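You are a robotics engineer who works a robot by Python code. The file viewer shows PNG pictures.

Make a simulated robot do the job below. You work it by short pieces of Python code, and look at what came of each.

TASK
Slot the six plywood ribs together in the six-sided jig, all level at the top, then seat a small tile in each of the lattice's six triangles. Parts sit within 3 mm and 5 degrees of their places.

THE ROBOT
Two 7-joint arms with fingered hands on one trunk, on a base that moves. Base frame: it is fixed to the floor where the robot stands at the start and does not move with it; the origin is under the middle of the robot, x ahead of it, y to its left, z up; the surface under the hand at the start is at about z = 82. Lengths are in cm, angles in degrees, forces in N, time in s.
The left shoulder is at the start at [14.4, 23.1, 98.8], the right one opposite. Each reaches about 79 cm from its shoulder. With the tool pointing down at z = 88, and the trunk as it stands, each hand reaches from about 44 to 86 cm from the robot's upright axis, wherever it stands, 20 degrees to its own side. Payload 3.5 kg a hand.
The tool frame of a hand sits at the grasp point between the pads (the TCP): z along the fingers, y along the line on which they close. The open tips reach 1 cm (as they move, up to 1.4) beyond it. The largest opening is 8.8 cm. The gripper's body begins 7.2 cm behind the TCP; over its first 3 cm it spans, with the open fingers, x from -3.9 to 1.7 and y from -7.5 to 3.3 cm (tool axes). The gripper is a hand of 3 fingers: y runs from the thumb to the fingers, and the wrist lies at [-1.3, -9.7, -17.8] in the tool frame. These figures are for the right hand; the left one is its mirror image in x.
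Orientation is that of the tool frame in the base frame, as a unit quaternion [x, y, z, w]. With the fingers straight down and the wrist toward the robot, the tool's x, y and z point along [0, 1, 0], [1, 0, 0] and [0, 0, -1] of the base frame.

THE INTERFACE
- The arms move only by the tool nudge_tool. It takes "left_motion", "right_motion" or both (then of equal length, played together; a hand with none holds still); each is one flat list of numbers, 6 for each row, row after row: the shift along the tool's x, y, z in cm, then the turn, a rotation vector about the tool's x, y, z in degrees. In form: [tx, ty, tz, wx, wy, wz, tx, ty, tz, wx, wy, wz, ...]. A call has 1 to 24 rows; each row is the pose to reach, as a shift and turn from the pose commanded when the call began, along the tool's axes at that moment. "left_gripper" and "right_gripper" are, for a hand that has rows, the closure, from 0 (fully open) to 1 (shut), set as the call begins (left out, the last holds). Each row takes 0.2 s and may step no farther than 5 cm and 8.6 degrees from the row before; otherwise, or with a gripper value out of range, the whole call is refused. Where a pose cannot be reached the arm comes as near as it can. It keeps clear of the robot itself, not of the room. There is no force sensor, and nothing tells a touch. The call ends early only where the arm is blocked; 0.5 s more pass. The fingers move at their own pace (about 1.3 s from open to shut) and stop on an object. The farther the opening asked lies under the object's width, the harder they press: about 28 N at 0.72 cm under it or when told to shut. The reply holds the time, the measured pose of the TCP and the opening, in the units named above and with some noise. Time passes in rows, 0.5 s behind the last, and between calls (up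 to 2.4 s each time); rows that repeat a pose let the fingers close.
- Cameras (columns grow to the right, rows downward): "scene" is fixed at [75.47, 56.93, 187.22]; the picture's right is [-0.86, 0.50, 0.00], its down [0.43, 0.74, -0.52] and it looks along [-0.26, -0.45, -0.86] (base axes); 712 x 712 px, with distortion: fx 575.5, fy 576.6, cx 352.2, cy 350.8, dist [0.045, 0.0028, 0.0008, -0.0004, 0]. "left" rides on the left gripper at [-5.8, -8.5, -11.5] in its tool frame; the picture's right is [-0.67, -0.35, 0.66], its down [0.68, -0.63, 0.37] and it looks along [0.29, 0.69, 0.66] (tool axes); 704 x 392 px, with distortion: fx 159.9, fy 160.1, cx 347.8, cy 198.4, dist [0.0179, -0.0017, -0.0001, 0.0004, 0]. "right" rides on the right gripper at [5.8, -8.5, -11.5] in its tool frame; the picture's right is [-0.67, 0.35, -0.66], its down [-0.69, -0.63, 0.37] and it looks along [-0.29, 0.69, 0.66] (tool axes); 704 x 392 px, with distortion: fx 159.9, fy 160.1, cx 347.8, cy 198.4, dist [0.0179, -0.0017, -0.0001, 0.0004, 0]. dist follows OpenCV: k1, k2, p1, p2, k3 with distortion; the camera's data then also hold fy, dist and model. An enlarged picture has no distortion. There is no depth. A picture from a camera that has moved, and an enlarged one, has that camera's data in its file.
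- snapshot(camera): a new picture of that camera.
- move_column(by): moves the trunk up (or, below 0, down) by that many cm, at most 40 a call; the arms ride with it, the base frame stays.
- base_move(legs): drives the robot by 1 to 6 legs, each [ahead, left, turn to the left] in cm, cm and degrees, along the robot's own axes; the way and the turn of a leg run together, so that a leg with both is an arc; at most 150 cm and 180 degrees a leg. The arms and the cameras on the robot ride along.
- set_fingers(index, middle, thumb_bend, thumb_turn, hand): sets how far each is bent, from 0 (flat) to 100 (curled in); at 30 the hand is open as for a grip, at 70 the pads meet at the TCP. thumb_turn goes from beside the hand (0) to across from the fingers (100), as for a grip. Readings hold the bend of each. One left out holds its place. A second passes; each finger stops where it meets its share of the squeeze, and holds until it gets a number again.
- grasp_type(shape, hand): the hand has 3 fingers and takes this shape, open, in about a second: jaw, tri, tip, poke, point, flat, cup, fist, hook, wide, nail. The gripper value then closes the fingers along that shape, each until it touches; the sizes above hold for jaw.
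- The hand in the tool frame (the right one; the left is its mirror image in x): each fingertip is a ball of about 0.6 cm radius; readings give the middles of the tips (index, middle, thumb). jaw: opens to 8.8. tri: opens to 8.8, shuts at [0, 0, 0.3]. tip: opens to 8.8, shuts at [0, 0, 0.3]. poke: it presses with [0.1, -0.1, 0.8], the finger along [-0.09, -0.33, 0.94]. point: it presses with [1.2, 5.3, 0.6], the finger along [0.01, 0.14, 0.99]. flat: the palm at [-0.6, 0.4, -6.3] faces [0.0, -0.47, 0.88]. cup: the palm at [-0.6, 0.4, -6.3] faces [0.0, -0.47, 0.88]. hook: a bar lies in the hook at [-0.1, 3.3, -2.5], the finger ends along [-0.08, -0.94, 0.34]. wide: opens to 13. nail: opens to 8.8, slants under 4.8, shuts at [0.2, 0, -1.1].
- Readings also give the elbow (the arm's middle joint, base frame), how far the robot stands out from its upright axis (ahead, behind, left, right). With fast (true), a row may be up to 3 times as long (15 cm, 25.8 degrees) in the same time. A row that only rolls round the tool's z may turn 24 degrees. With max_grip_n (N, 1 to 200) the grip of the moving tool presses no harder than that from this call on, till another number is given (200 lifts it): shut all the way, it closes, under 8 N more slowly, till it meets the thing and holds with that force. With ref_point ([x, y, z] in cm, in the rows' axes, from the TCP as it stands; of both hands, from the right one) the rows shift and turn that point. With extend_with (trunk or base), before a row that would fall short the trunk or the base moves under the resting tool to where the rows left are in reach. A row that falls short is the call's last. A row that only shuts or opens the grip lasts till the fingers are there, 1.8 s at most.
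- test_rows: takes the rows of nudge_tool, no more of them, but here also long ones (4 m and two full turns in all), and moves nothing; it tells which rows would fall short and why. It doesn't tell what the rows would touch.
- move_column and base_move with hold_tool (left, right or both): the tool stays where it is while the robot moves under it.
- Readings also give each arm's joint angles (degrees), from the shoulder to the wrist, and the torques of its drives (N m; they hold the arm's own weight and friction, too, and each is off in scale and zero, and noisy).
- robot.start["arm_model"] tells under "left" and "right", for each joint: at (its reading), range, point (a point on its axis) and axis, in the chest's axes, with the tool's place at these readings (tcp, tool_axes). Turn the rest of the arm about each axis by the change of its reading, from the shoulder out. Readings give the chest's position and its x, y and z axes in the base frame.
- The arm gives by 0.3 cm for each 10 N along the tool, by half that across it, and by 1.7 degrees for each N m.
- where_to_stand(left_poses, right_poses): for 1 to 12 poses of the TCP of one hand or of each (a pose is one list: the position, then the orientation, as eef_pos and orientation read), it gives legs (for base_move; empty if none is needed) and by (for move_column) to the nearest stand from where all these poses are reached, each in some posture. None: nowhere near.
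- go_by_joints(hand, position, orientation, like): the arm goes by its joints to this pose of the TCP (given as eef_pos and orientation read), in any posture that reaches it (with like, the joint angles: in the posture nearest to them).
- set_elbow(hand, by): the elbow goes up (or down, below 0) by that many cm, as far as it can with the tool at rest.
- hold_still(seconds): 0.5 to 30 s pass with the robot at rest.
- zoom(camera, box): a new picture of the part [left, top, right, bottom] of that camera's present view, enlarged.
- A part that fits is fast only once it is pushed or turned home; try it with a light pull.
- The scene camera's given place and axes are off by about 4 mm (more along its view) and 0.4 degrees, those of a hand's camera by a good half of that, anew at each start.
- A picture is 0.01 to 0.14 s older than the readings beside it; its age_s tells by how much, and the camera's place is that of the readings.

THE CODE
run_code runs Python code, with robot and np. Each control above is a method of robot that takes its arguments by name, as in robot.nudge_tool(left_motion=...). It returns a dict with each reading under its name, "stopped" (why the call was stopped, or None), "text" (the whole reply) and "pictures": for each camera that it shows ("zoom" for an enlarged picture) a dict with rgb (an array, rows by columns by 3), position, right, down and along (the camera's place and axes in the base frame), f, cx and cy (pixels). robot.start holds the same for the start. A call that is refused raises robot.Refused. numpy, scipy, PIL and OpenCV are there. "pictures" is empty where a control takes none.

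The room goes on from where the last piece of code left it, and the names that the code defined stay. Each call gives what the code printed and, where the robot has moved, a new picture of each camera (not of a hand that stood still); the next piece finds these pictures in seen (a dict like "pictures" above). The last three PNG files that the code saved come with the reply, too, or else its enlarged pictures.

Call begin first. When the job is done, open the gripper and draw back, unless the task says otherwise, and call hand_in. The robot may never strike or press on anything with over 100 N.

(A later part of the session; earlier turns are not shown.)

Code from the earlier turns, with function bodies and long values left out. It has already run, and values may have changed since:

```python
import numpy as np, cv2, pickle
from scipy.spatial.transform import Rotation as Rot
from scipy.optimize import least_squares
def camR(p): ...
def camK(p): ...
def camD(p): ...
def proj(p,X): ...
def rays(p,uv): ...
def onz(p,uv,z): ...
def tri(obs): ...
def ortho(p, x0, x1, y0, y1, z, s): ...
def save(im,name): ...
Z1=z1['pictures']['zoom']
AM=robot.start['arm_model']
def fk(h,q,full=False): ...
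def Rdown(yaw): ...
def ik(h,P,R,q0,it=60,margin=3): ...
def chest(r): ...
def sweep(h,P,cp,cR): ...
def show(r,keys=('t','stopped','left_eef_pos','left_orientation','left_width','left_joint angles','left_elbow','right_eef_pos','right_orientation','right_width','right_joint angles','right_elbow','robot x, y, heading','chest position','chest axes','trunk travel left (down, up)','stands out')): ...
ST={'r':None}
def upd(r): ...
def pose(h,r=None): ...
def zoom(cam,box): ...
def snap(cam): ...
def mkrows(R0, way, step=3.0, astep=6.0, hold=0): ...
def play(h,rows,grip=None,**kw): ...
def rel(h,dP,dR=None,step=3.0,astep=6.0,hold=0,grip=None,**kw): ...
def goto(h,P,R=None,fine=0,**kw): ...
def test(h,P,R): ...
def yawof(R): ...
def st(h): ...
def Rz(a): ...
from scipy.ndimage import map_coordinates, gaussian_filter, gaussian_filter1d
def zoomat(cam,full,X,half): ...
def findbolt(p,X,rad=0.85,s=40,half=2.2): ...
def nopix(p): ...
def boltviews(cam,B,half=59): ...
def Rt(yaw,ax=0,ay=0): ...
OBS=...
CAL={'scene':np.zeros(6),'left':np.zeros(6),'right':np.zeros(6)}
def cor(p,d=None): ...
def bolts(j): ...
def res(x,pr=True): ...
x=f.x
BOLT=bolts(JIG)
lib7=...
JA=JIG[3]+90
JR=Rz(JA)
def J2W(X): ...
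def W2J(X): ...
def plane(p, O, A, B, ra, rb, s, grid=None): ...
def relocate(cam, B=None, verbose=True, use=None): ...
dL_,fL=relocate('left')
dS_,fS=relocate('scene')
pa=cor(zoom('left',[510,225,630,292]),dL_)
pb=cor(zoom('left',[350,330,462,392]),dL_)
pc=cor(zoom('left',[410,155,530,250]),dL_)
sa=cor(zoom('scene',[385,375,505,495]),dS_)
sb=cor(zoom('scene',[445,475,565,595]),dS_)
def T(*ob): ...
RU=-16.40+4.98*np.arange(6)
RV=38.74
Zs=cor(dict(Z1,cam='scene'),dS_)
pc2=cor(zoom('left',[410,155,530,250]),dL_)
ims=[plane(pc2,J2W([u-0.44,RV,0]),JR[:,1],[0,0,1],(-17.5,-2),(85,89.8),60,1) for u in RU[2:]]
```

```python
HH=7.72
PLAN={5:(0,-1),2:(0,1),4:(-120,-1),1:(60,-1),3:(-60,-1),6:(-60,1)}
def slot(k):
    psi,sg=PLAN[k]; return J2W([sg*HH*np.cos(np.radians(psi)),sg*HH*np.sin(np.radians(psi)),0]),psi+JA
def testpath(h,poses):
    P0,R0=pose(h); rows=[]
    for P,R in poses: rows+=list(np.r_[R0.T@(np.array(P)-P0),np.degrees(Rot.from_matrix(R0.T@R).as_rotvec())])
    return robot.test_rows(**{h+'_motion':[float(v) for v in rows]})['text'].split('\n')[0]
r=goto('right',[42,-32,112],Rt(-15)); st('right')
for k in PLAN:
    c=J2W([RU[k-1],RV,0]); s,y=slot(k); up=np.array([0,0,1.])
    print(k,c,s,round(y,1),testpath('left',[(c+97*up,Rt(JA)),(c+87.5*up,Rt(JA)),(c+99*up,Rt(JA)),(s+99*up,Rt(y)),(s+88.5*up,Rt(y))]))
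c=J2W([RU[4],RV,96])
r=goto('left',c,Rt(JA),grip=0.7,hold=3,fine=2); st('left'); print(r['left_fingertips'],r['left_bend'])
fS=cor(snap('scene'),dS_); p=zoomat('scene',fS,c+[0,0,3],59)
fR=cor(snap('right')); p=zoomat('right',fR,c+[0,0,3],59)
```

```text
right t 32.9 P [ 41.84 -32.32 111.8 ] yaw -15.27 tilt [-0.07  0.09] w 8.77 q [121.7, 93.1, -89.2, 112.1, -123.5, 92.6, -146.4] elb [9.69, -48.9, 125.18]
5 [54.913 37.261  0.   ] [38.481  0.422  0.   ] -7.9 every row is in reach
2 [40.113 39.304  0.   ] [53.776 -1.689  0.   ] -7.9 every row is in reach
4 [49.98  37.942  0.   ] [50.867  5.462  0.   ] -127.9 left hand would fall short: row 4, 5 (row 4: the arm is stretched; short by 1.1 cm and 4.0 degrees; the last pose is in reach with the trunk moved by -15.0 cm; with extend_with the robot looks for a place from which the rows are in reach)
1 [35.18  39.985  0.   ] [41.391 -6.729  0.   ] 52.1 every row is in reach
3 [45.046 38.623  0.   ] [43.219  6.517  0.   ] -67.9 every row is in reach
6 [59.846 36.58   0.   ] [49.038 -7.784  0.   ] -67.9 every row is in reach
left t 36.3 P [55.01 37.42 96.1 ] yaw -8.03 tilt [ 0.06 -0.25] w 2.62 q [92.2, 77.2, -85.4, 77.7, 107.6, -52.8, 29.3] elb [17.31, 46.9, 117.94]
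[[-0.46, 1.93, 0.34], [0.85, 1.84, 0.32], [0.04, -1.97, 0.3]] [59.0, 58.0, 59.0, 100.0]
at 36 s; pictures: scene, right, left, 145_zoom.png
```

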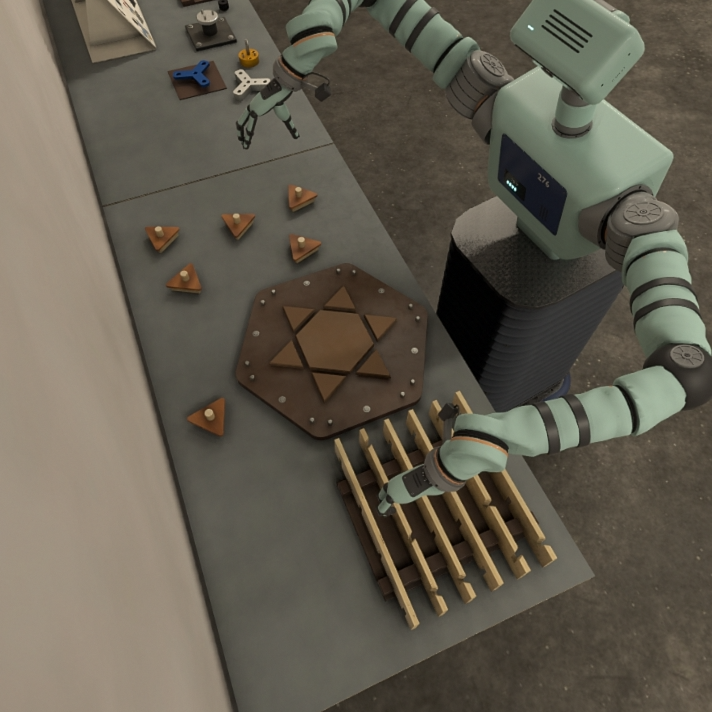

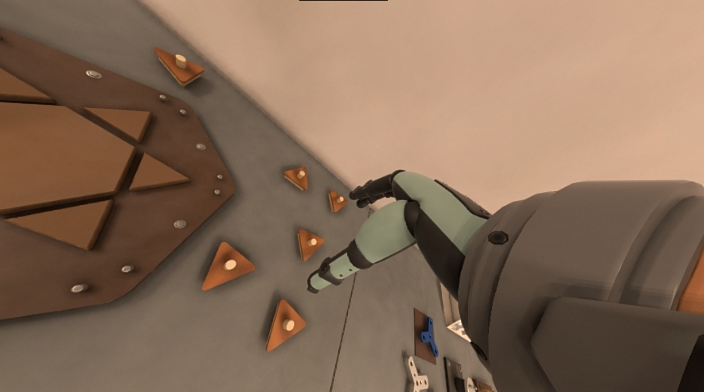

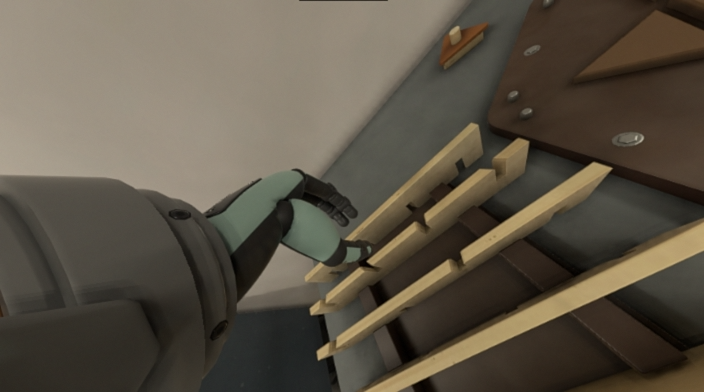

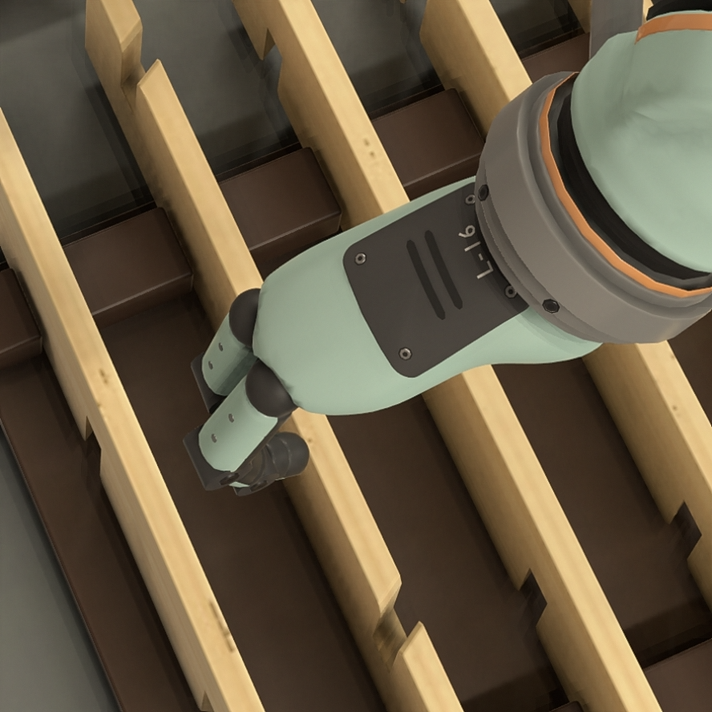

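```python
r=ST['r']; cp,cR=chest(r)
q=np.array(r['right_joint angles']); 
P=np.array([45,-24,110.]); R=Rt(70)
sols=[]
rng=np.random.default_rng(0)
for i in range(40):
    q0=np.array([90,60,-70,90,0,0,0.])+rng.normal(0,1,7)*[20,20,30,10,100,80,100]
    rg=np.array(AM['right']['range']); q0=np.clip(q0,rg[:,0]+5,rg[:,1]-5)
    qs,ok=ik('right',cR.T@(P-cp),cR.T@R,q0)
    if ok:
        el=cp+cR@fk('right',qs,True)[3][3]; sols.append(qs); print(qs.round(0),el.round(0))
```

```text
[104.  77. -75.  83. -76.  85. 114.] [ 17. -45. 122.]
[ 145.   67. -143.   83.  -27.   67.   93.] [ 15. -39. 133.]
[ 143.   69. -138.   83.  -31.   67.   96.] [ 15. -40. 132.]
[  74.   56.  -17.   82.  138. -124.   14.] [ 22. -42. 110.]
[112.  78. -87.  84. 158. -81. -21.] [ 17. -45. 124.]
[ 135.   74. -123.   83.  -44.   70.  103.] [ 16. -42. 130.]
[118.  78. -96.  84. 161. -78. -25.] [ 16. -45. 125.]
[ 95.  75. -61.  83. 149. -91. -10.] [ 18. -46. 119.]
[ 97.  76. -65.  83. -82.  89. 115.] [ 18. -46. 120.]
[118.  78. -96.  84. 161. -78. -25.] [ 16. -45. 125.]
[ 95.  75. -62.  83. 150. -91. -11.] [ 18. -46. 120.]
[ 88.  72. -50.  83. 146. -97.  -5.] [ 19. -45. 117.]
[101.  76. -71.  83. -78.  87. 115.] [ 18. -46. 121.]
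[  72.   41.    2.   82.  144. -155.   36.] [ 25. -37. 106.]
[  72.   44.   -1.   82.  141. -148.   30.] [ 24. -38. 106.]
[109.  78. -83.  84. -71.  82. 113.] [ 17. -45. 123.]
[ 120.   77. -100.   84.  -61.   76.  110.] [ 16. -44. 126.]
[ 139.   72. -131.   83.  -38.   69.  100.] [ 15. -41. 131.]
[ 135.   74. -125.   83.  -43.   70.  103.] [ 16. -42. 130.]
[117.  78. -95.  84. -63.  78. 111.] [ 17. -45. 125.]
[ 145.   68. -141.   83.  -28.   67.   94.] [ 15. -40. 133.]
[118.  78. -96.  84. 161. -77. -25.] [ 16. -45. 125.]
[ 133.   75. -120.   83.  -47.   71.  104.] [ 16. -43. 129.]
at 36 s; pictures: none, as the robot has not moved
```

```python
r=upd(robot.go_by_joints(hand='right',position=[45,-24,112],orientation=list(Rot.from_matrix(Rt(70)).as_quat()),like=[109,78,-83,84,-71,82,113])); print(r['stopped']); st('right'); st('left')
print(test('right',[52,2,98],Rt(85)))
```

```text
None
right t 40.2 P [ 44.94 -23.96 112.08] yaw 69.96 tilt [0.17 0.32] w 8.77 q [110.6, 78.0, -79.7, 82.6, -73.5, 87.3, 113.8] elb [17.3, -44.95, 123.26]
left t 40.2 P [54.99 37.4  96.07] yaw -8.03 tilt [ 0.06 -0.25] w 2.62 q [94.4, 78.1, -87.3, 78.6, 108.3, -52.7, 29.6] elb [17.51, 46.45, 117.89]
every row is in reach
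right fingertips at the last pose, as now bent (base frame): [[52.1, 6.9, 97.8], [53.5, 6.9, 97.7], [51.7, -3.0, 97.9]]
at 40 s; pictures: scene, right
```

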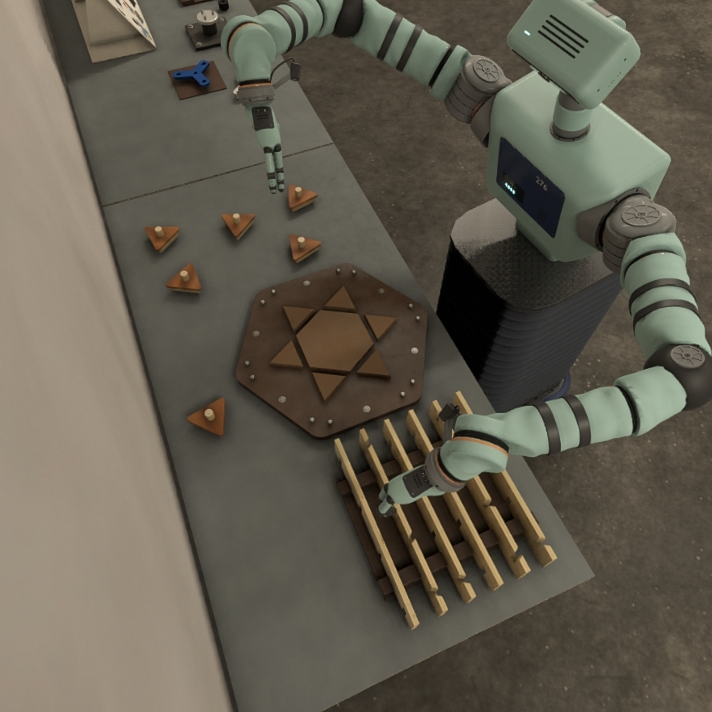

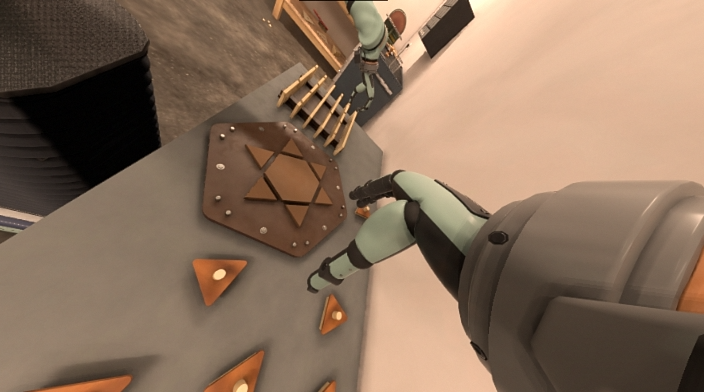

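```python
r=upd(robot.hold_still(seconds=0.5))
o,v=boltviews('right',BOLT); OBS+=o
r=goto('right',[54,0,99],Rt(90),hold=3); st('right')
o,v=boltviews('right',BOLT); OBS+=o
fR=cor(snap('right')); P,R=pose('left')
p=cor(zoomat('right',fR,P+[0,0,3],59))
save(plane(p,P,R[:,1],-R[:,2],(-10,8),(-3,14),40,1),'a.png')
```

```text
right 0 True [ 43.697 -17.611  84.204] sc 0.91 rad 0.703 res 0.003
right 1 True [30.372 -7.297 84.204] sc 0.87 rad 0.697 res 0.004
right 2 True [32.604  9.418 84.204] sc 0.81 rad 0.714 res 0.005
right 3 True [48.179 15.827 84.204] sc 0.84 rad 0.694 res 0.005
right 4 True [61.485  5.484 84.204] sc 0.87 rad 0.707 res 0.006
right 5 True [ 59.236 -11.215  84.204] sc 0.89 rad 0.707 res 0.006
right t 44.3 P [54.2  -0.07 99.01] yaw 89.89 tilt [-0.   -0.11] w 8.78 q [105.1, 25.0, -81.3, 34.3, -72.7, 86.3, 90.8] elb [28.94, -21.65, 116.22]
right 2 True [33.047  9.504 84.204] sc 0.90 rad 0.704 res 0.004
right 3 False [48.488 15.82  84.204] sc 0.84 rad 0.681 res 0.002
right 4 True [61.652  5.615 84.204] sc 0.89 rad 0.691 res 0.004
right 5 True [ 59.465 -10.864  84.204] sc 0.89 rad 0.695 res 0.005
at 44 s; pictures: scene, right, a.png
```

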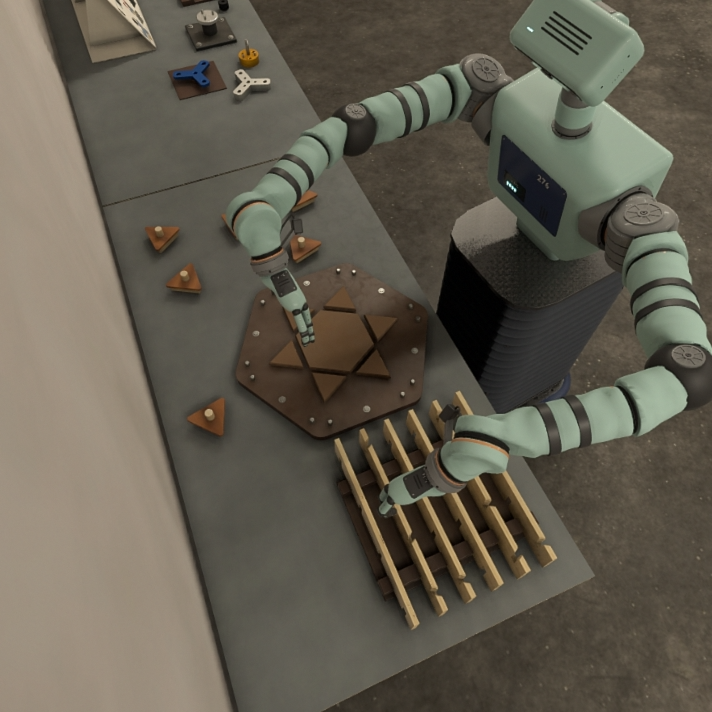

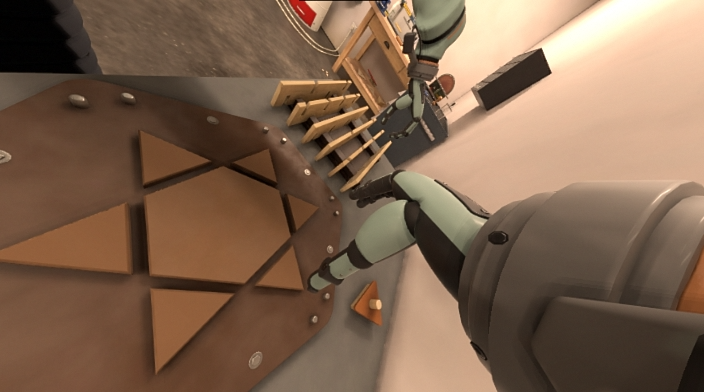

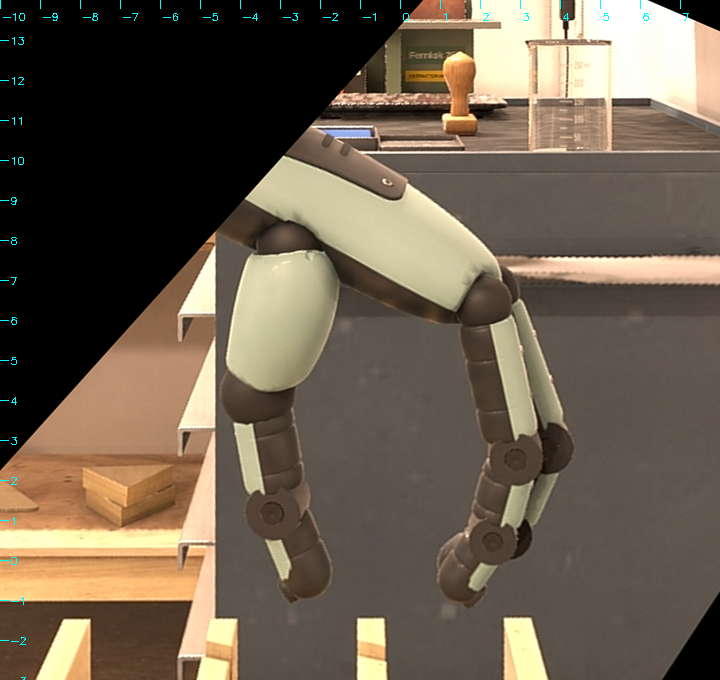

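```python
groups={}
for cam,i,p,uv in OBS:
    key=(cam,)+tuple(np.round(np.array(p['position'])/2))
    groups.setdefault(key,[]).append((i,dict(p,cam=cam),uv))
GK=list(groups); print(len(GK))
def res2(x):
    B=bolts(x[:5]); D={'scene':x[5:11],'left':x[11:17],'right':x[17:23]}; out=[]
    for g,k in enumerate(GK):
        d=x[23+6*g:29+6*g]
        for i,p,uv in groups[k]:
            q=cor(p,D[k[0]]+d); v=B[i]-q['position']; dist=np.linalg.norm(v)
            out+=list((v/dist-rays(q,uv)[0])*dist/0.01)
        out+=list(d/(np.array([.06]*3+[.08]*3) if k[0]!='scene' else 0.001))
    return np.r_[out,x[5:11]/np.array([.4,.4,.6,.4,.4,.4]),x[11:23]/0.25]
f=least_squares(res2,np.r_[x[:23],np.zeros(6*len(GK))]); x2=f.x
print(x2[:5]); print(x2[5:23].reshape(3,6)); 
for g,k in enumerate(GK): print(k[0],x2[23+6*g:29+6*g])
cov=np.linalg.inv(f.jac.T@f.jac); print(np.sqrt(np.diag(cov))[:23])
```

```text
10
[ 46.017  -0.744  83.818 -97.872  17.002]
[[-0.44   0.118 -0.291  0.069  0.23   0.286]
 [ 0.065 -0.163 -0.062  0.126  0.048  0.131]
 [-0.185 -0.2   -0.225 -0.266  0.163 -0.006]]
left [ 0.05   0.051  0.111 -0.021  0.028  0.09 ]
right [-0.067  0.013  0.007 -0.016  0.004 -0.06 ]
left [ 0.029  0.042 -0.082 -0.014  0.06   0.005]
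left [-0.035 -0.113 -0.023  0.072 -0.082  0.002]
left [-0.022  0.022  0.05  -0.047 -0.036 -0.102]
left [-0.018 -0.012 -0.06   0.024  0.035  0.018]
scene [-0.  0. -0.  0.  0.  0.]
right [ 0.027 -0.066  0.031  0.065 -0.009  0.03 ]
right [ 0.037  0.037  0.06  -0.044 -0.006  0.008]
right [-0.008  0.004 -0.111 -0.033  0.026  0.022]
[0.034 0.034 0.134 0.082 0.027 0.134 0.121 0.188 0.046 0.061 0.074 0.085 0.056 0.092 0.068 0.056 0.071 0.091 0.068 0.091 0.073 0.057 0.068]
at 44 s; pictures: none, as the robot has not moved
```

```python
CAL['scene']=x2[5:11];CAL['left']=x2[11:17];CAL['right']=x2[17:23]
JIG=x2[:5].copy(); BOLT=bolts(JIG); exec(lib7); HH=7.79
lib8=r'''
RL,RT,RH=33.0,0.9,6.0
NOT=np.array([-13.5,-4.5,4.5,13.5])
UP={1:[0,1,0,1],2:[1,1,1,1],3:[0,0,0,0],4:[0,1,0,1],5:[1,1,1,1],6:[0,0,0,0]}
def ribedges(k,ds=0.25):
    # samples: point, direction, the two face normals
    E=[]; ex,ey,ez=np.eye(3); up=np.array(UP[k],bool)
    ys=np.arange(-RL/2+0.3,RL/2-0.29,ds)
    for sx in (-1,1):
        for top in (1,0):
            nn=NOT[up] if top else NOT[~up]
            for y in ys:
                if len(nn) and np.abs(nn-y).min()<1.2: continue
                E.append(([sx*RT/2,y,0 if top else -RH],ey,sx*ex,ez if top else -ez,0))
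        for sy in (-1,1):
            for z in np.arange(-RH+0.3,-0.29,ds): E.append(([sx*RT/2,sy*RL/2,z],ez,sx*ex,sy*ey,1))
    for sy in (-1,1):
        for top in (1,0):
            for x_ in np.linspace(-0.3,0.3,7): E.append(([x_,sy*RL/2,0 if top else -RH],ex,sy*ey,ez if top else -ez,2))
    return [np.array([e[i] for e in E],float) for i in range(5)]
def prep(p):
    if 'fl' not in p:
        p['fl']=[gaussian_filter(p['rgb'][...,c].astype(float),0.9) for c in range(3)]
    return p
def woodness(c):
    R_,G_,B_=c[...,0]+1,c[...,1]+1,c[...,2]+1
    return (R_>G_*1.03)&(G_>B_*1.12)&(R_<G_*1.62)&(R_>50)
def boxhit(C,X,P,R,half,ctr):
    # does the segment C->X pass through the box
    o=(C-P)@R-ctr; d=(X-C)@R
    with np.errstate(divide='ignore',invalid='ignore'):
        t1=(-half-o)/d; t2=(half-o)/d
    tn=np.minimum(t1,t2).max(1); tf=np.maximum(t1,t2).min(1)
    return (tn<tf)&(tn<0.999)&(tf>0)
def measure_edges(p,P,R,E,rng,occ=(),creases=False):
    X=E[0]@R.T+P; D=E[1]@R.T; V=p['position']-X; dist=np.linalg.norm(V,axis=1); V=V/dist[:,None]
    f1=((E[2]@R.T)*V).sum(1); f2=((E[3]@R.T)*V).sum(1)
    sil=((f1>0)!=(f2>0))&(np.maximum(f1,f2)>0.08)
    ok=sil&(-V@p['along']>0.1)
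    for (Po,Ro) in occ: ok&=~boxhit(p['position'],X,Po,Ro,np.array([RT/2+.08,RL/2+.08,RH/2+.08]),np.array([0,0,-RH/2]))
    uv=proj(p,X); H,W=p['rgb'].shape[:2]
    ok&=(uv[:,0]>6)&(uv[:,0]<W-7)&(uv[:,1]>6)&(uv[:,1]<H-7)
    idx=np.where(ok)[0]
    if not len(idx): return None
    X,D,uv,V,dist=X[idx],D[idx],uv[idx],V[idx],dist[idx]
    N=np.cross(D,V); N/=np.linalg.norm(N,axis=1,keepdims=True)
    out=(E[2][idx]+E[3][idx])@R.T; N*=np.sign((N*out).sum(1))[:,None]
    prep(p); ts=np.arange(-rng-0.12,rng+0.1201,0.01)
    pr=0
    for da in (-0.06,0,0.06):
        U=proj(p,(X[:,None]+da*D[:,None]+ts[None,:,None]*N[:,None]).reshape(-1,3)).reshape(len(X),len(ts),2)
        pr=pr+np.stack([map_coordinates(c,[U[...,1],U[...,0]],order=1,mode='nearest') for c in p['fl']],-1)/3
    g=np.gradient(gaussian_filter1d(pr,1.2,axis=1),axis=1); mag=np.linalg.norm(g,axis=2)
    inside=np.roll(woodness(pr),7,axis=1); outside=np.roll(woodness(pr),-7,axis=1)
    sc=mag*inside*np.where(outside,0.5,1)*np.exp(-0.5*(ts/(rng*0.8))**2); sc[:,:12]=0; sc[:,-12:]=0
    j=sc.argmax(1); n=np.arange(len(j)); j=np.clip(j,1,len(ts)-2)
    good=(sc[n,j]>0)&(mag[n,j]>1.5)&(mag[n,j]>=mag[n,j-1]*0.97)&(mag[n,j]>=mag[n,j+1]*0.97)
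    t=ts[j]; Y=X+t[:,None]*N
    # plane through the camera and the found edge
    Nn=np.cross(D,p['position']-Y); Nn/=np.linalg.norm(Nn,axis=1,keepdims=True); Nn*=np.sign((Nn*N).sum(1))[:,None]
    return idx[good],Y[good],Nn[good],dist[good]/p['f']
def fitrib(k,views,P,R,rngs=(0.4,0.25,0.12,0.08),occ=(),prior=(0.3,2.0),verbose=True):
    E=ribedges(k); P0,R0=P.copy(),R.copy(); x=np.zeros(7)
    def ps(x): return P0+R0@x[:3],R0@Rot.from_rotvec(np.radians(x[3:6])).as_matrix()
    for rng in rngs:
        P,R=ps(x); M=[measure_edges(p,P,R,E,rng,occ) for p in views]
        mm=[m for m in M if m is not None and len(m[0])]
        idx,Y,N,px=[np.concatenate([m[i] for m in mm]) for i in range(4)]
        sg=np.sqrt(0.008**2+(0.4*px)**2)
        def rs(x):
            P,R=ps(x); return np.r_[(((E[0][idx]@R.T+P-Y)*N).sum(1)+x[6])/sg,x[:3]/prior[0]*3,x[3:6]/prior[1]*3,x[6]/0.003]
        f=least_squares(rs,x,loss='cauchy',f_scale=max(1.0,rng*10)); x=f.x
    P,R=ps(x); e=f.fun[:-7]*sg; inl=np.abs(e)<0.04
    sd=np.sqrt(np.diag(np.linalg.inv(f.jac.T@f.jac)))*3
    if verbose: print('rib',k,'n',len(e),'inl %.2f'%inl.mean(),'rms %.3f'%np.sqrt(np.mean(e[inl]**2)),'ends',int((inl&(E[4][idx]>0)).sum()),'shift',x[:6],'sd',sd[:6],'bias %.3f'%x[6])
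    return P,R,M
def ribdesc(P,R,k=None):
    ang=np.degrees(np.arctan2(R[1,0],R[0,0]))
    e=np.degrees(Rot.from_matrix(Rz(ang).T@R).as_rotvec())
    s='J %s yawJ %.2f pitch %.2f lean %.2f'%(W2J(P),ang-JA,e[0],e[1])
    if k is not None:
        c,y=slot(k); c=c+[0,0,ZTOP]; Rs=Rz(y)
        for nm,v in (('top-',[0,-13.5,0]),('top+',[0,13.5,0]),('bot-',[0,-13.5,-RH]),('bot+',[0,13.5,-RH])):
            s+='\n   %s off %s'%(nm,Rs.T@(P+R@v-c)-v)
    return s
def overlay(p,k,P,R,m=None):
    im=p['rgb'].copy(); E=ribedges(k,0.5); X=E[0]@R.T+P; V=p['position']-X
    vis=((((E[2]@R.T)*V).sum(1)>0)|(((E[3]@R.T)*V).sum(1)>0))&(-V@p['along']>1)
    for u in proj(p,X[vis]):
        if np.abs(u).max()<3000: cv2.circle(im,(int(u[0]*16),int(u[1]*16)),18,(0,0,255),-1,cv2.LINE_AA,4)
    return im
def ribviews(cam,P,R,d=None,ys=(-13,13),half=59):
    full=cor(snap(cam),d); out=[]
    for y in ys:
        p=zoomat(cam,full,P+R@[0,y,-2.5],half)
        if p is not None: out.append(cor(p,d))
    return out
def montage(ims,W=1400,h=390):
    ims=[cv2.resize(i,(int(i.shape[1]*h/i.shape[0]),h),interpolation=cv2.INTER_AREA) for i in ims]
    rows=[[]]
    for i in ims:
        if sum(j.shape[1] for j in rows[-1])+i.shape[1]>W+10 and rows[-1]: rows.append([])
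        rows[-1].append(i)
    rows=[np.hstack(r_) for r_ in rows]; w=max(r_.shape[1] for r_ in rows)
    return np.vstack([np.pad(r_,((0,0),(0,w-r_.shape[1]),(0,0))) for r_ in rows])
'''
open('lib8.py','w').write(lib8); exec(lib8)
ZTOP=JIG[2]-0.03+6
dS_,fS=relocate('scene'); dL_,fL=relocate('left'); dR_,fR=relocate('right')
RACK={k:(J2W([-16.45+5*(k-1),38.95,88.8]),JR.copy()) for k in range(1,7)}
k=5; P,R=RACK[k]
VW=ribviews('scene',P,R,dS_,ys=(-9,9))+ribviews('left',P,R,dL_,ys=(-13,-5,11),half=70)+ribviews('right',P,R,dR_,ys=(-10,))
P,R,M=fitrib(k,VW,P,R,occ=[RACK[j] for j in RACK if j!=k]); print(ribdesc(P,R))
save(montage([overlay(p,k,P,R) for p in VW]),'a.png')
```

```text
scene bolts [0, 1, 2, 3, 4, 5] delta [-0.001 -0.002  0.003 -0.001  0.    -0.001] rms 0.002
left bolts [3, 4] delta [-0.006  0.03  -0.039  0.013  0.017  0.   ] rms 0.001
right bolts [2, 3, 4, 5] delta [-0.011  0.005 -0.11  -0.03   0.025  0.017] rms 0.004
rib 5 n 592 inl 1.00 rms 0.011 ends 97 shift [-0.035  0.03   0.177  0.155 -0.151 -0.048] sd [0.003 0.019 0.011 0.064 0.056 0.016] bias -0.007
J [ 3.515 38.98  88.977] yawJ -0.05 pitch 0.15 lean -0.15
at 44 s; pictures: a.png
```

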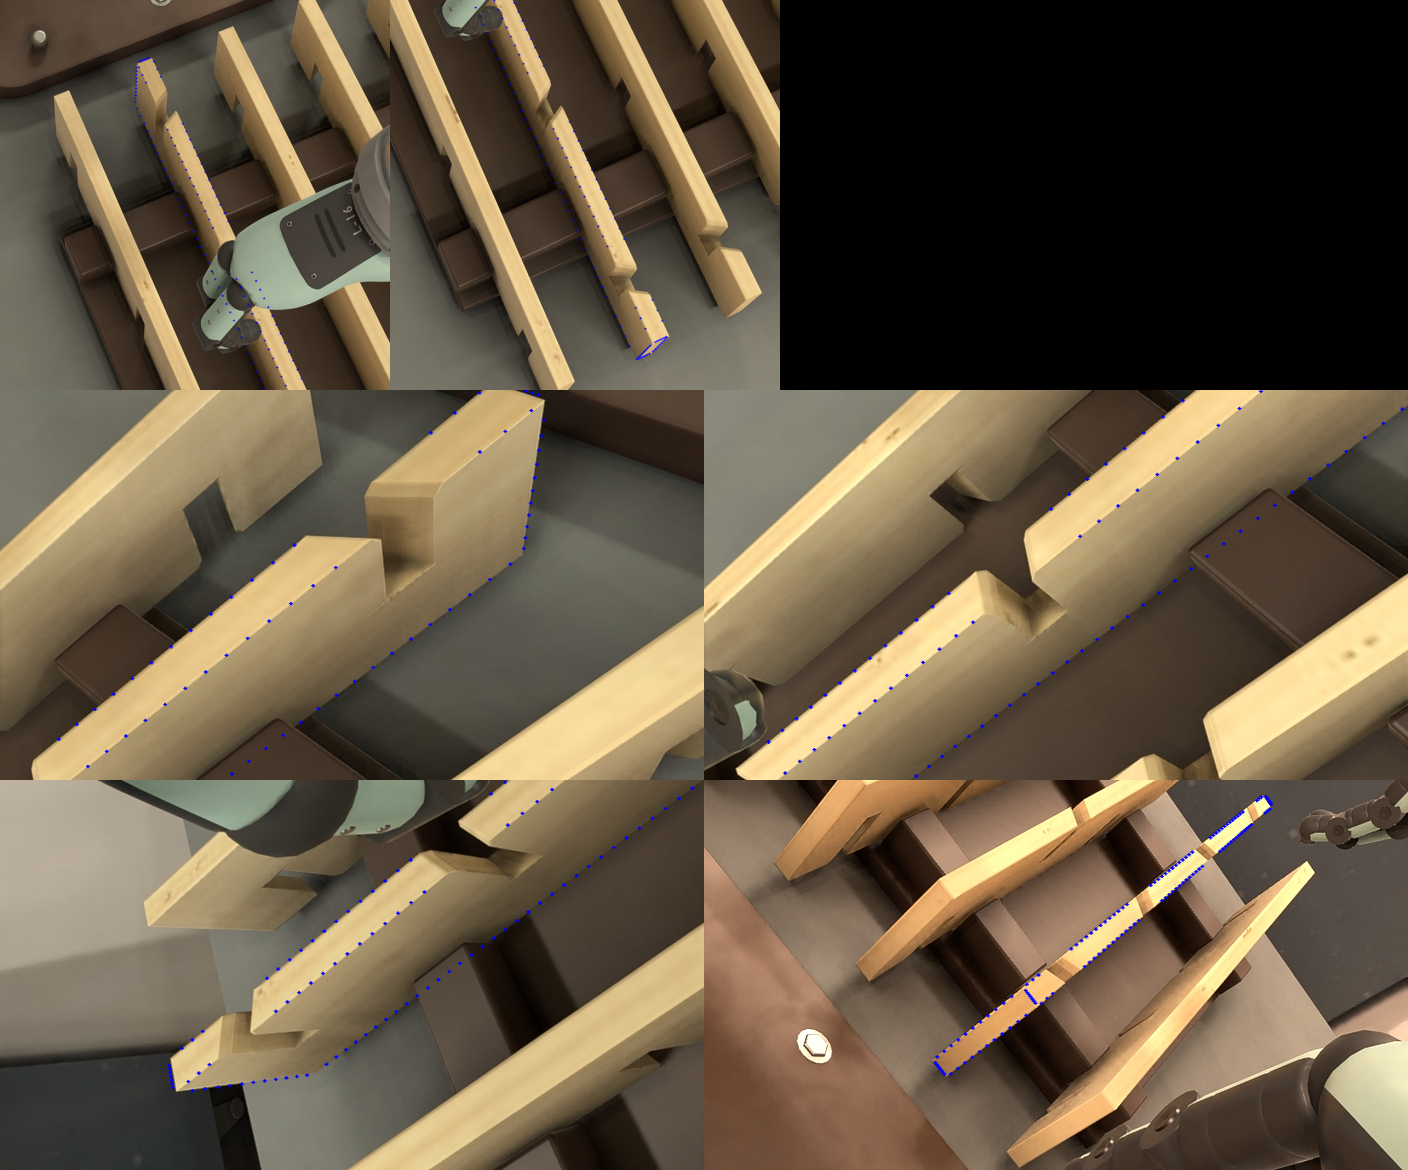

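```python
RACK[5]=(P,R)
for j in RACK:
    if j!=5: RACK[j]=(J2W([3.515+5*(j-5),38.98,88.98]),JR.copy())
r=goto('right',[50,-28,106],Rt(72)); st('right')
c=RACK[5][0]
r=goto('left',c+[0,0,2.0],Rt(JA),fine=3); st('left')
r=goto('left',c+[0,0,-1.5],Rt(JA),step=1.0,fine=2); st('left'); print(W2J(pose('left')[0]))
p=zoom('left',[300,170,420,280])
```

```text
right t 47.2 P [ 49.69 -27.94 105.98] yaw 71.94 tilt [-0.23  0.04] w 8.78 q [101.4, 72.1, -79.8, 68.3, -72.6, 87.9, 98.0] elb [19.71, -43.85, 120.41]
left t 49.6 P [54.85 37.45 90.96] yaw -8.03 tilt [-0.33 -0.14] w 2.62 q [88.1, 75.7, -87.9, 78.2, 102.2, -44.7, 29.7] elb [18.08, 46.81, 115.93]
left t 51.9 P [54.74 37.29 87.48] yaw -8.11 tilt [ 0.4  -0.11] w 2.62 q [84.7, 73.5, -88.2, 76.8, 99.5, -41.4, 29.6] elb [18.43, 46.32, 114.43]
[ 3.431 38.87  87.48 ]
at 52 s; pictures: scene, right, left, 200_zoom.png
```

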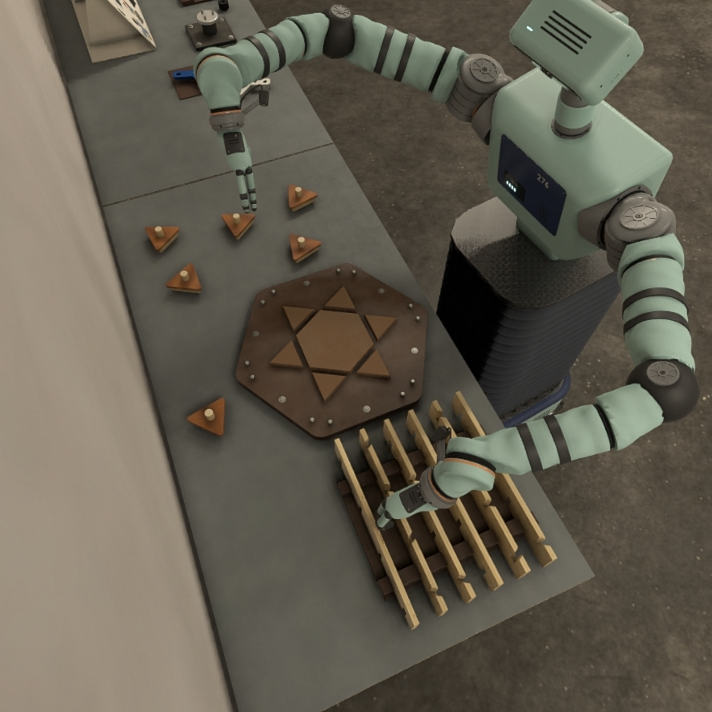

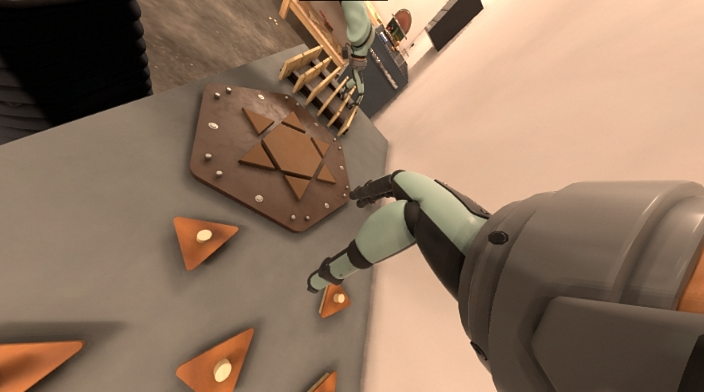

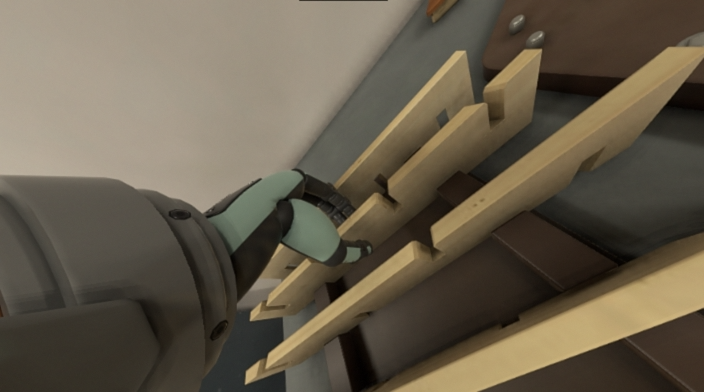

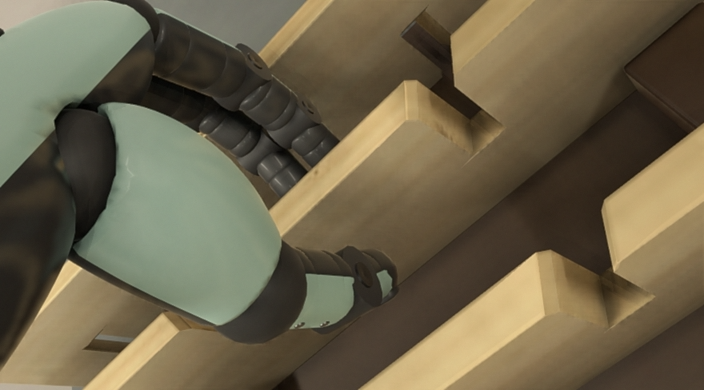

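```python
def inhand(h,P,R):
    Pt,Rt_=pose(h); return Rt_.T@(P-Pt),Rt_.T@R
def fromhand(h,G):
    Pt,Rt_=pose(h); return Pt+Rt_@G[0],Rt_@G[1]
F0=np.array([[0,1,0],[1,0,0],[0,0,-1.]])
def gdesc(G): return 'in hand %s rot %s'%(G[0],np.degrees(Rot.from_matrix(G[1]@F0.T).as_rotvec()))
r=play('left',np.zeros((2,6)),grip=1.0,max_grip_n=25); st('left'); print(r['left_fingertips'],r['left_bend'])
k=5; P,R=RACK[k]
VW=ribviews('left',P,R,ys=(-13,-5,11),half=70)
P,R,M=fitrib(k,VW,P,R,occ=[RACK[j] for j in RACK if j!=k]); print(ribdesc(P,R)); G=inhand('left',P,R); print(gdesc(G))
r=rel('left',[0,0,3.5],step=0.7,hold=1); st('left')
r=rel('left',[0,0,6],step=1.5,hold=3); st('left'); print(r['left_fingertips'],r['left_bend'])
P,R=fromhand('left',G)
VW=ribviews('left',P,R,ys=(-13,-5,11),half=70)
P,R,M=fitrib(k,VW,P,R); print(ribdesc(P,R)); G=inhand('left',P,R); print(gdesc(G))
save(montage([overlay(p,k,P,R) for p in VW]),'a.png')
```

```text
left t 53.4 P [54.75 37.28 87.44] yaw -8.11 tilt [ 0.4  -0.11] w 0.3 q [84.7, 73.5, -88.2, 76.8, 99.5, -41.4, 29.6] elb [18.43, 46.32, 114.43]
[[-0.55, 0.81, 0.29], [1.01, 0.79, 0.24], [0.05, -0.76, 0.2]] [69.0, 68.0, 69.0, 100.0]
rib 5 n 192 inl 1.00 rms 0.009 ends 41 shift [ 0.121  0.061 -0.075 -0.196  1.745  0.285] sd [0.02  0.066 0.04  0.163 0.394 0.111] bias -0.007
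J [ 3.636 39.04  88.902] yawJ 0.24 pitch -0.04 lean 1.59
in hand [ 0.177  0.183 -1.464] rot [ 1.195  0.064 -0.481]
left t 55.0 P [54.96 37.37 90.91] yaw -8.03 tilt [ 0.4  -0.11] w 0.24 q [87.5, 75.3, -86.7, 77.9, 102.5, -46.2, 29.8] elb [17.92, 46.52, 116.02]
left t 56.8 P [54.77 37.35 97.  ] yaw -8.11 tilt [ 0.4  -0.11] w 0.0 q [95.7, 77.8, -88.8, 78.2, 109.4, -53.1, 29.3] elb [17.62, 46.59, 118.57]
[[-0.64, 0.28, 0.44], [0.92, 0.27, 0.3], [0.11, -0.06, 0.2]] [70.0, 71.0, 70.0, 100.0]
rib 5 n 15 inl 1.00 rms 0.012 ends 4 shift [ 0.071  0.341  0.031  0.382  5.297 -0.198] sd [0.296 0.303 0.306 0.76  1.611 0.478] bias 0.000
J [ 3.717 39.454 98.491] yawJ 0.05 pitch 0.33 lean 6.89
in hand [ 0.518  0.252 -1.493] rot [ 6.494  0.421 -0.282]
at 57 s; pictures: scene, left, a.png
```

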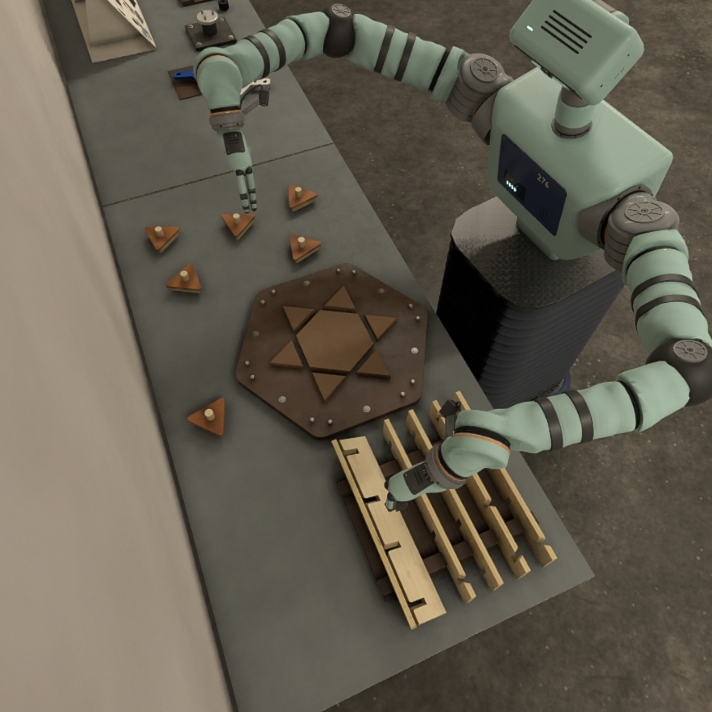

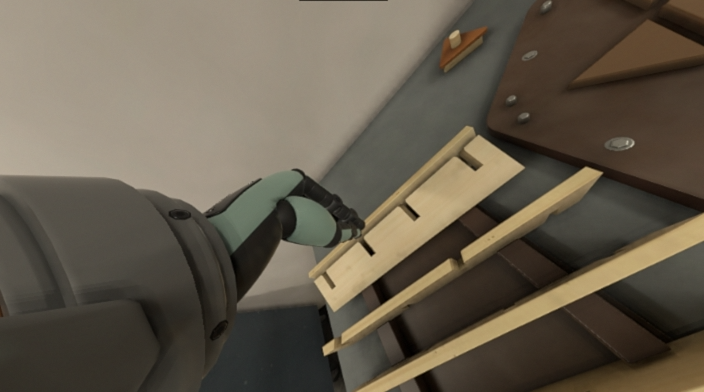

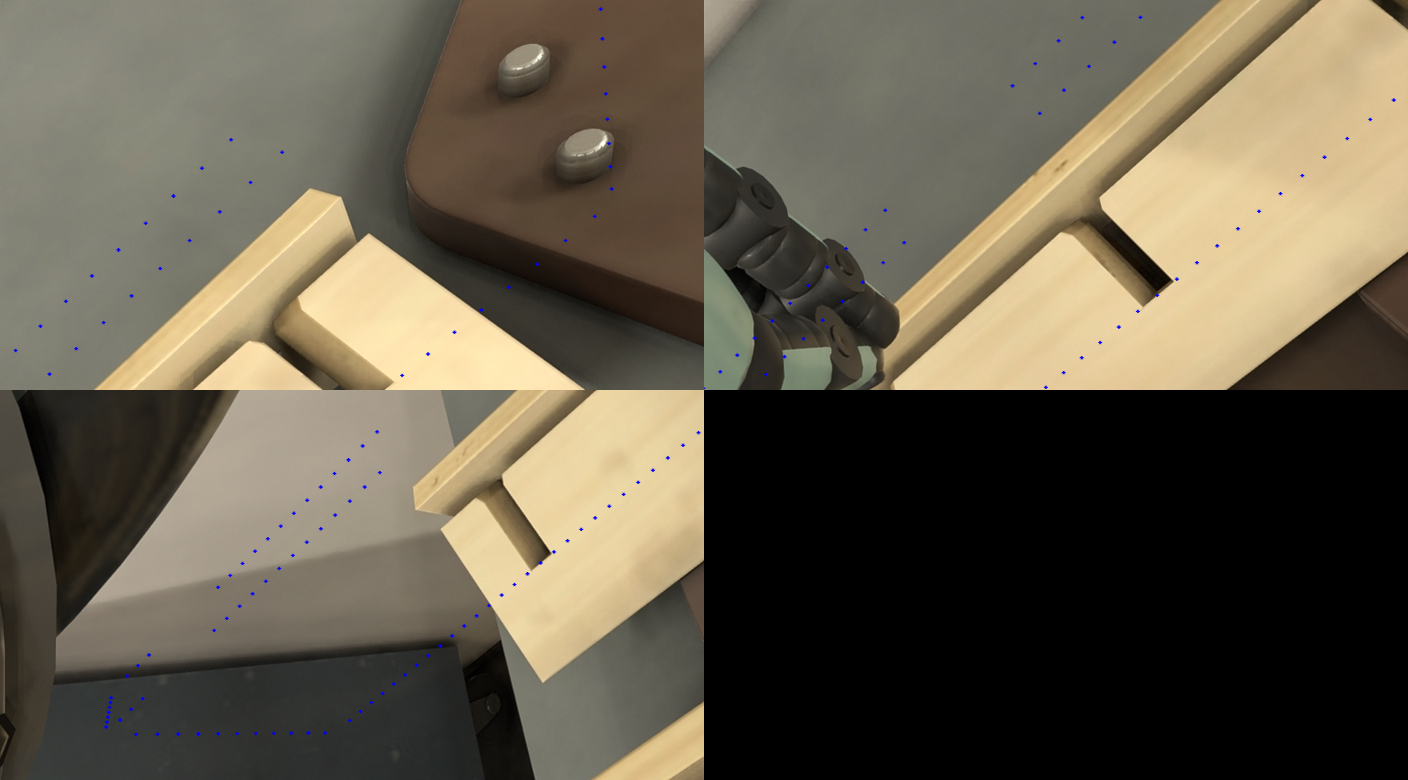

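```python
fS=cor(snap('scene')); fR=cor(snap('right'))
p1=cor(zoom('scene',[320,420,440,540])); p2=cor(zoom('scene',[365,520,485,640]))
p3=cor(zoomat('right',fR,J2W([4,28,87]),59))
save(p1['rgb'],'a.png'); save(p2['rgb'],'b.png'); save(p3['rgb'],'c.png')
```

```text
at 59 s; pictures: a.png, b.png, c.png
```

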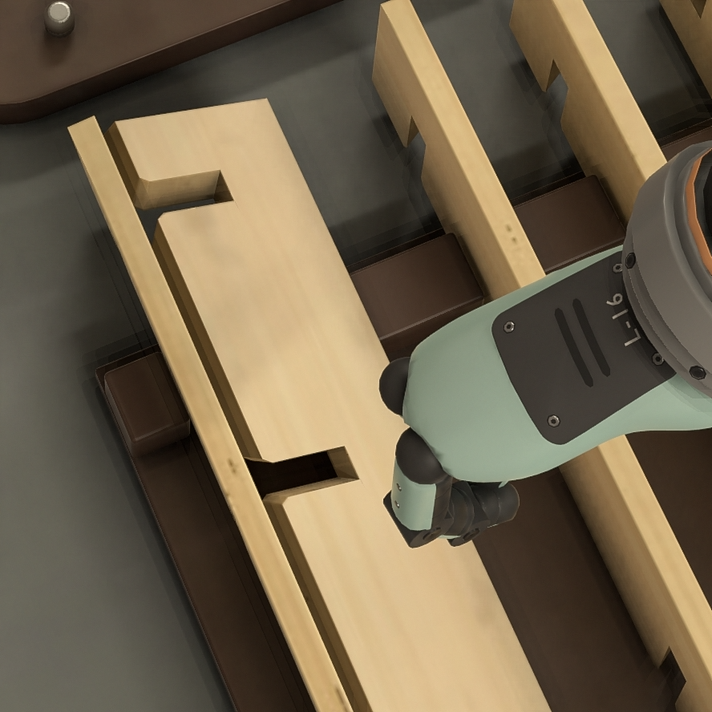

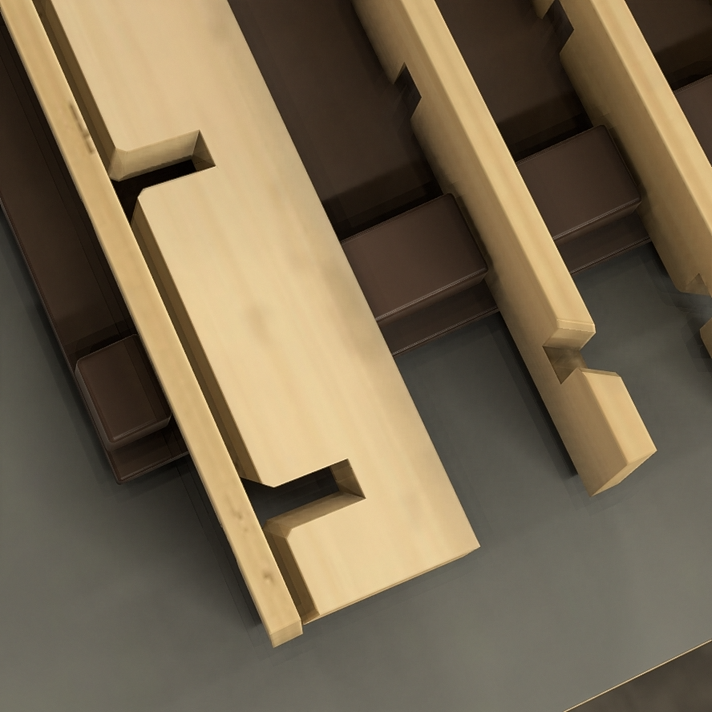

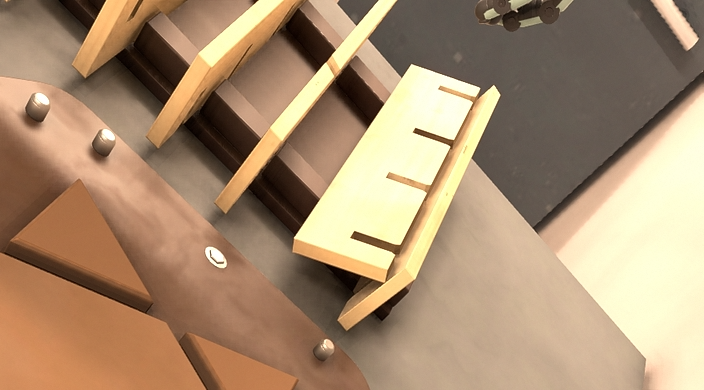

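```python
def Ry(a): return Rot.from_euler('y',a,degrees=True).as_matrix()
def Rx(a): return Rot.from_euler('x',a,degrees=True).as_matrix()
a=T((p1,(267,99)),(p3,(294,237))); b=T((p1,(115,122)),(p3,(387,267))); c_=T((p2,(479,547)),(p3,(412,65))); d_=T((p2,(316,614)),(p3,(479,86)))
ey=(c_+d_-a-b); ey/=np.linalg.norm(ey); ez=(b+d_-a-c_); ez-=ey*(ez@ey); ez/=np.linalg.norm(ez); ex=np.cross(ey,ez)
R=JR@np.stack([ex,ey,ez],1); P=J2W((b+d_)/2+ex*0.45)
VW=[p1,p2,p3]+ribviews('left',P,R,ys=(-13,-5,11),half=70)
P,R,M=fitrib(5,VW,P,R,occ=[RACK[6],RACK[4]]); print(ribdesc(P,R)); RACK[5]=(P,R)
P,R,M=fitrib(6,VW,*RACK[6],occ=[RACK[5]],rngs=(0.6,0.4,0.25,0.12,0.08),prior=(0.5,5)); print(ribdesc(P,R)); RACK[6]=(P,R)
save(montage([overlay(dict(p,rgb=overlay(p,5,*RACK[5])),6,*RACK[6]) for p in VW]),'a.png')
```

```text
[ 2.791 22.639 85.039] [0.008, 0.008]
[ 7.962 22.652 88.043] [0.048, 0.048]
[ 2.876 55.588 85.016] [0.053, 0.053]
[ 7.996 55.547 88.004] [0.093, 0.093]
rib 5 n 486 inl 1.00 rms 0.009 ends 37 shift [ 0.057 -0.155 -0.037  0.051  0.088  0.243] sd [0.034 0.016 0.004 0.026 0.337 0.06 ] bias 0.008
J [ 8.201 38.944 87.566] yawJ 0.29 pitch 0.33 lean 59.88
rib 6 n 273 inl 0.99 rms 0.011 ends 19 shift [ 0.601  0.013 -0.235  0.191  5.822  0.   ] sd [0.01  0.022 0.042 0.076 0.326 0.027] bias 0.040
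J [ 9.116 38.993 88.745] yawJ 0.01 pitch 0.19 lean 5.82
at 61 s; pictures: a.png
```

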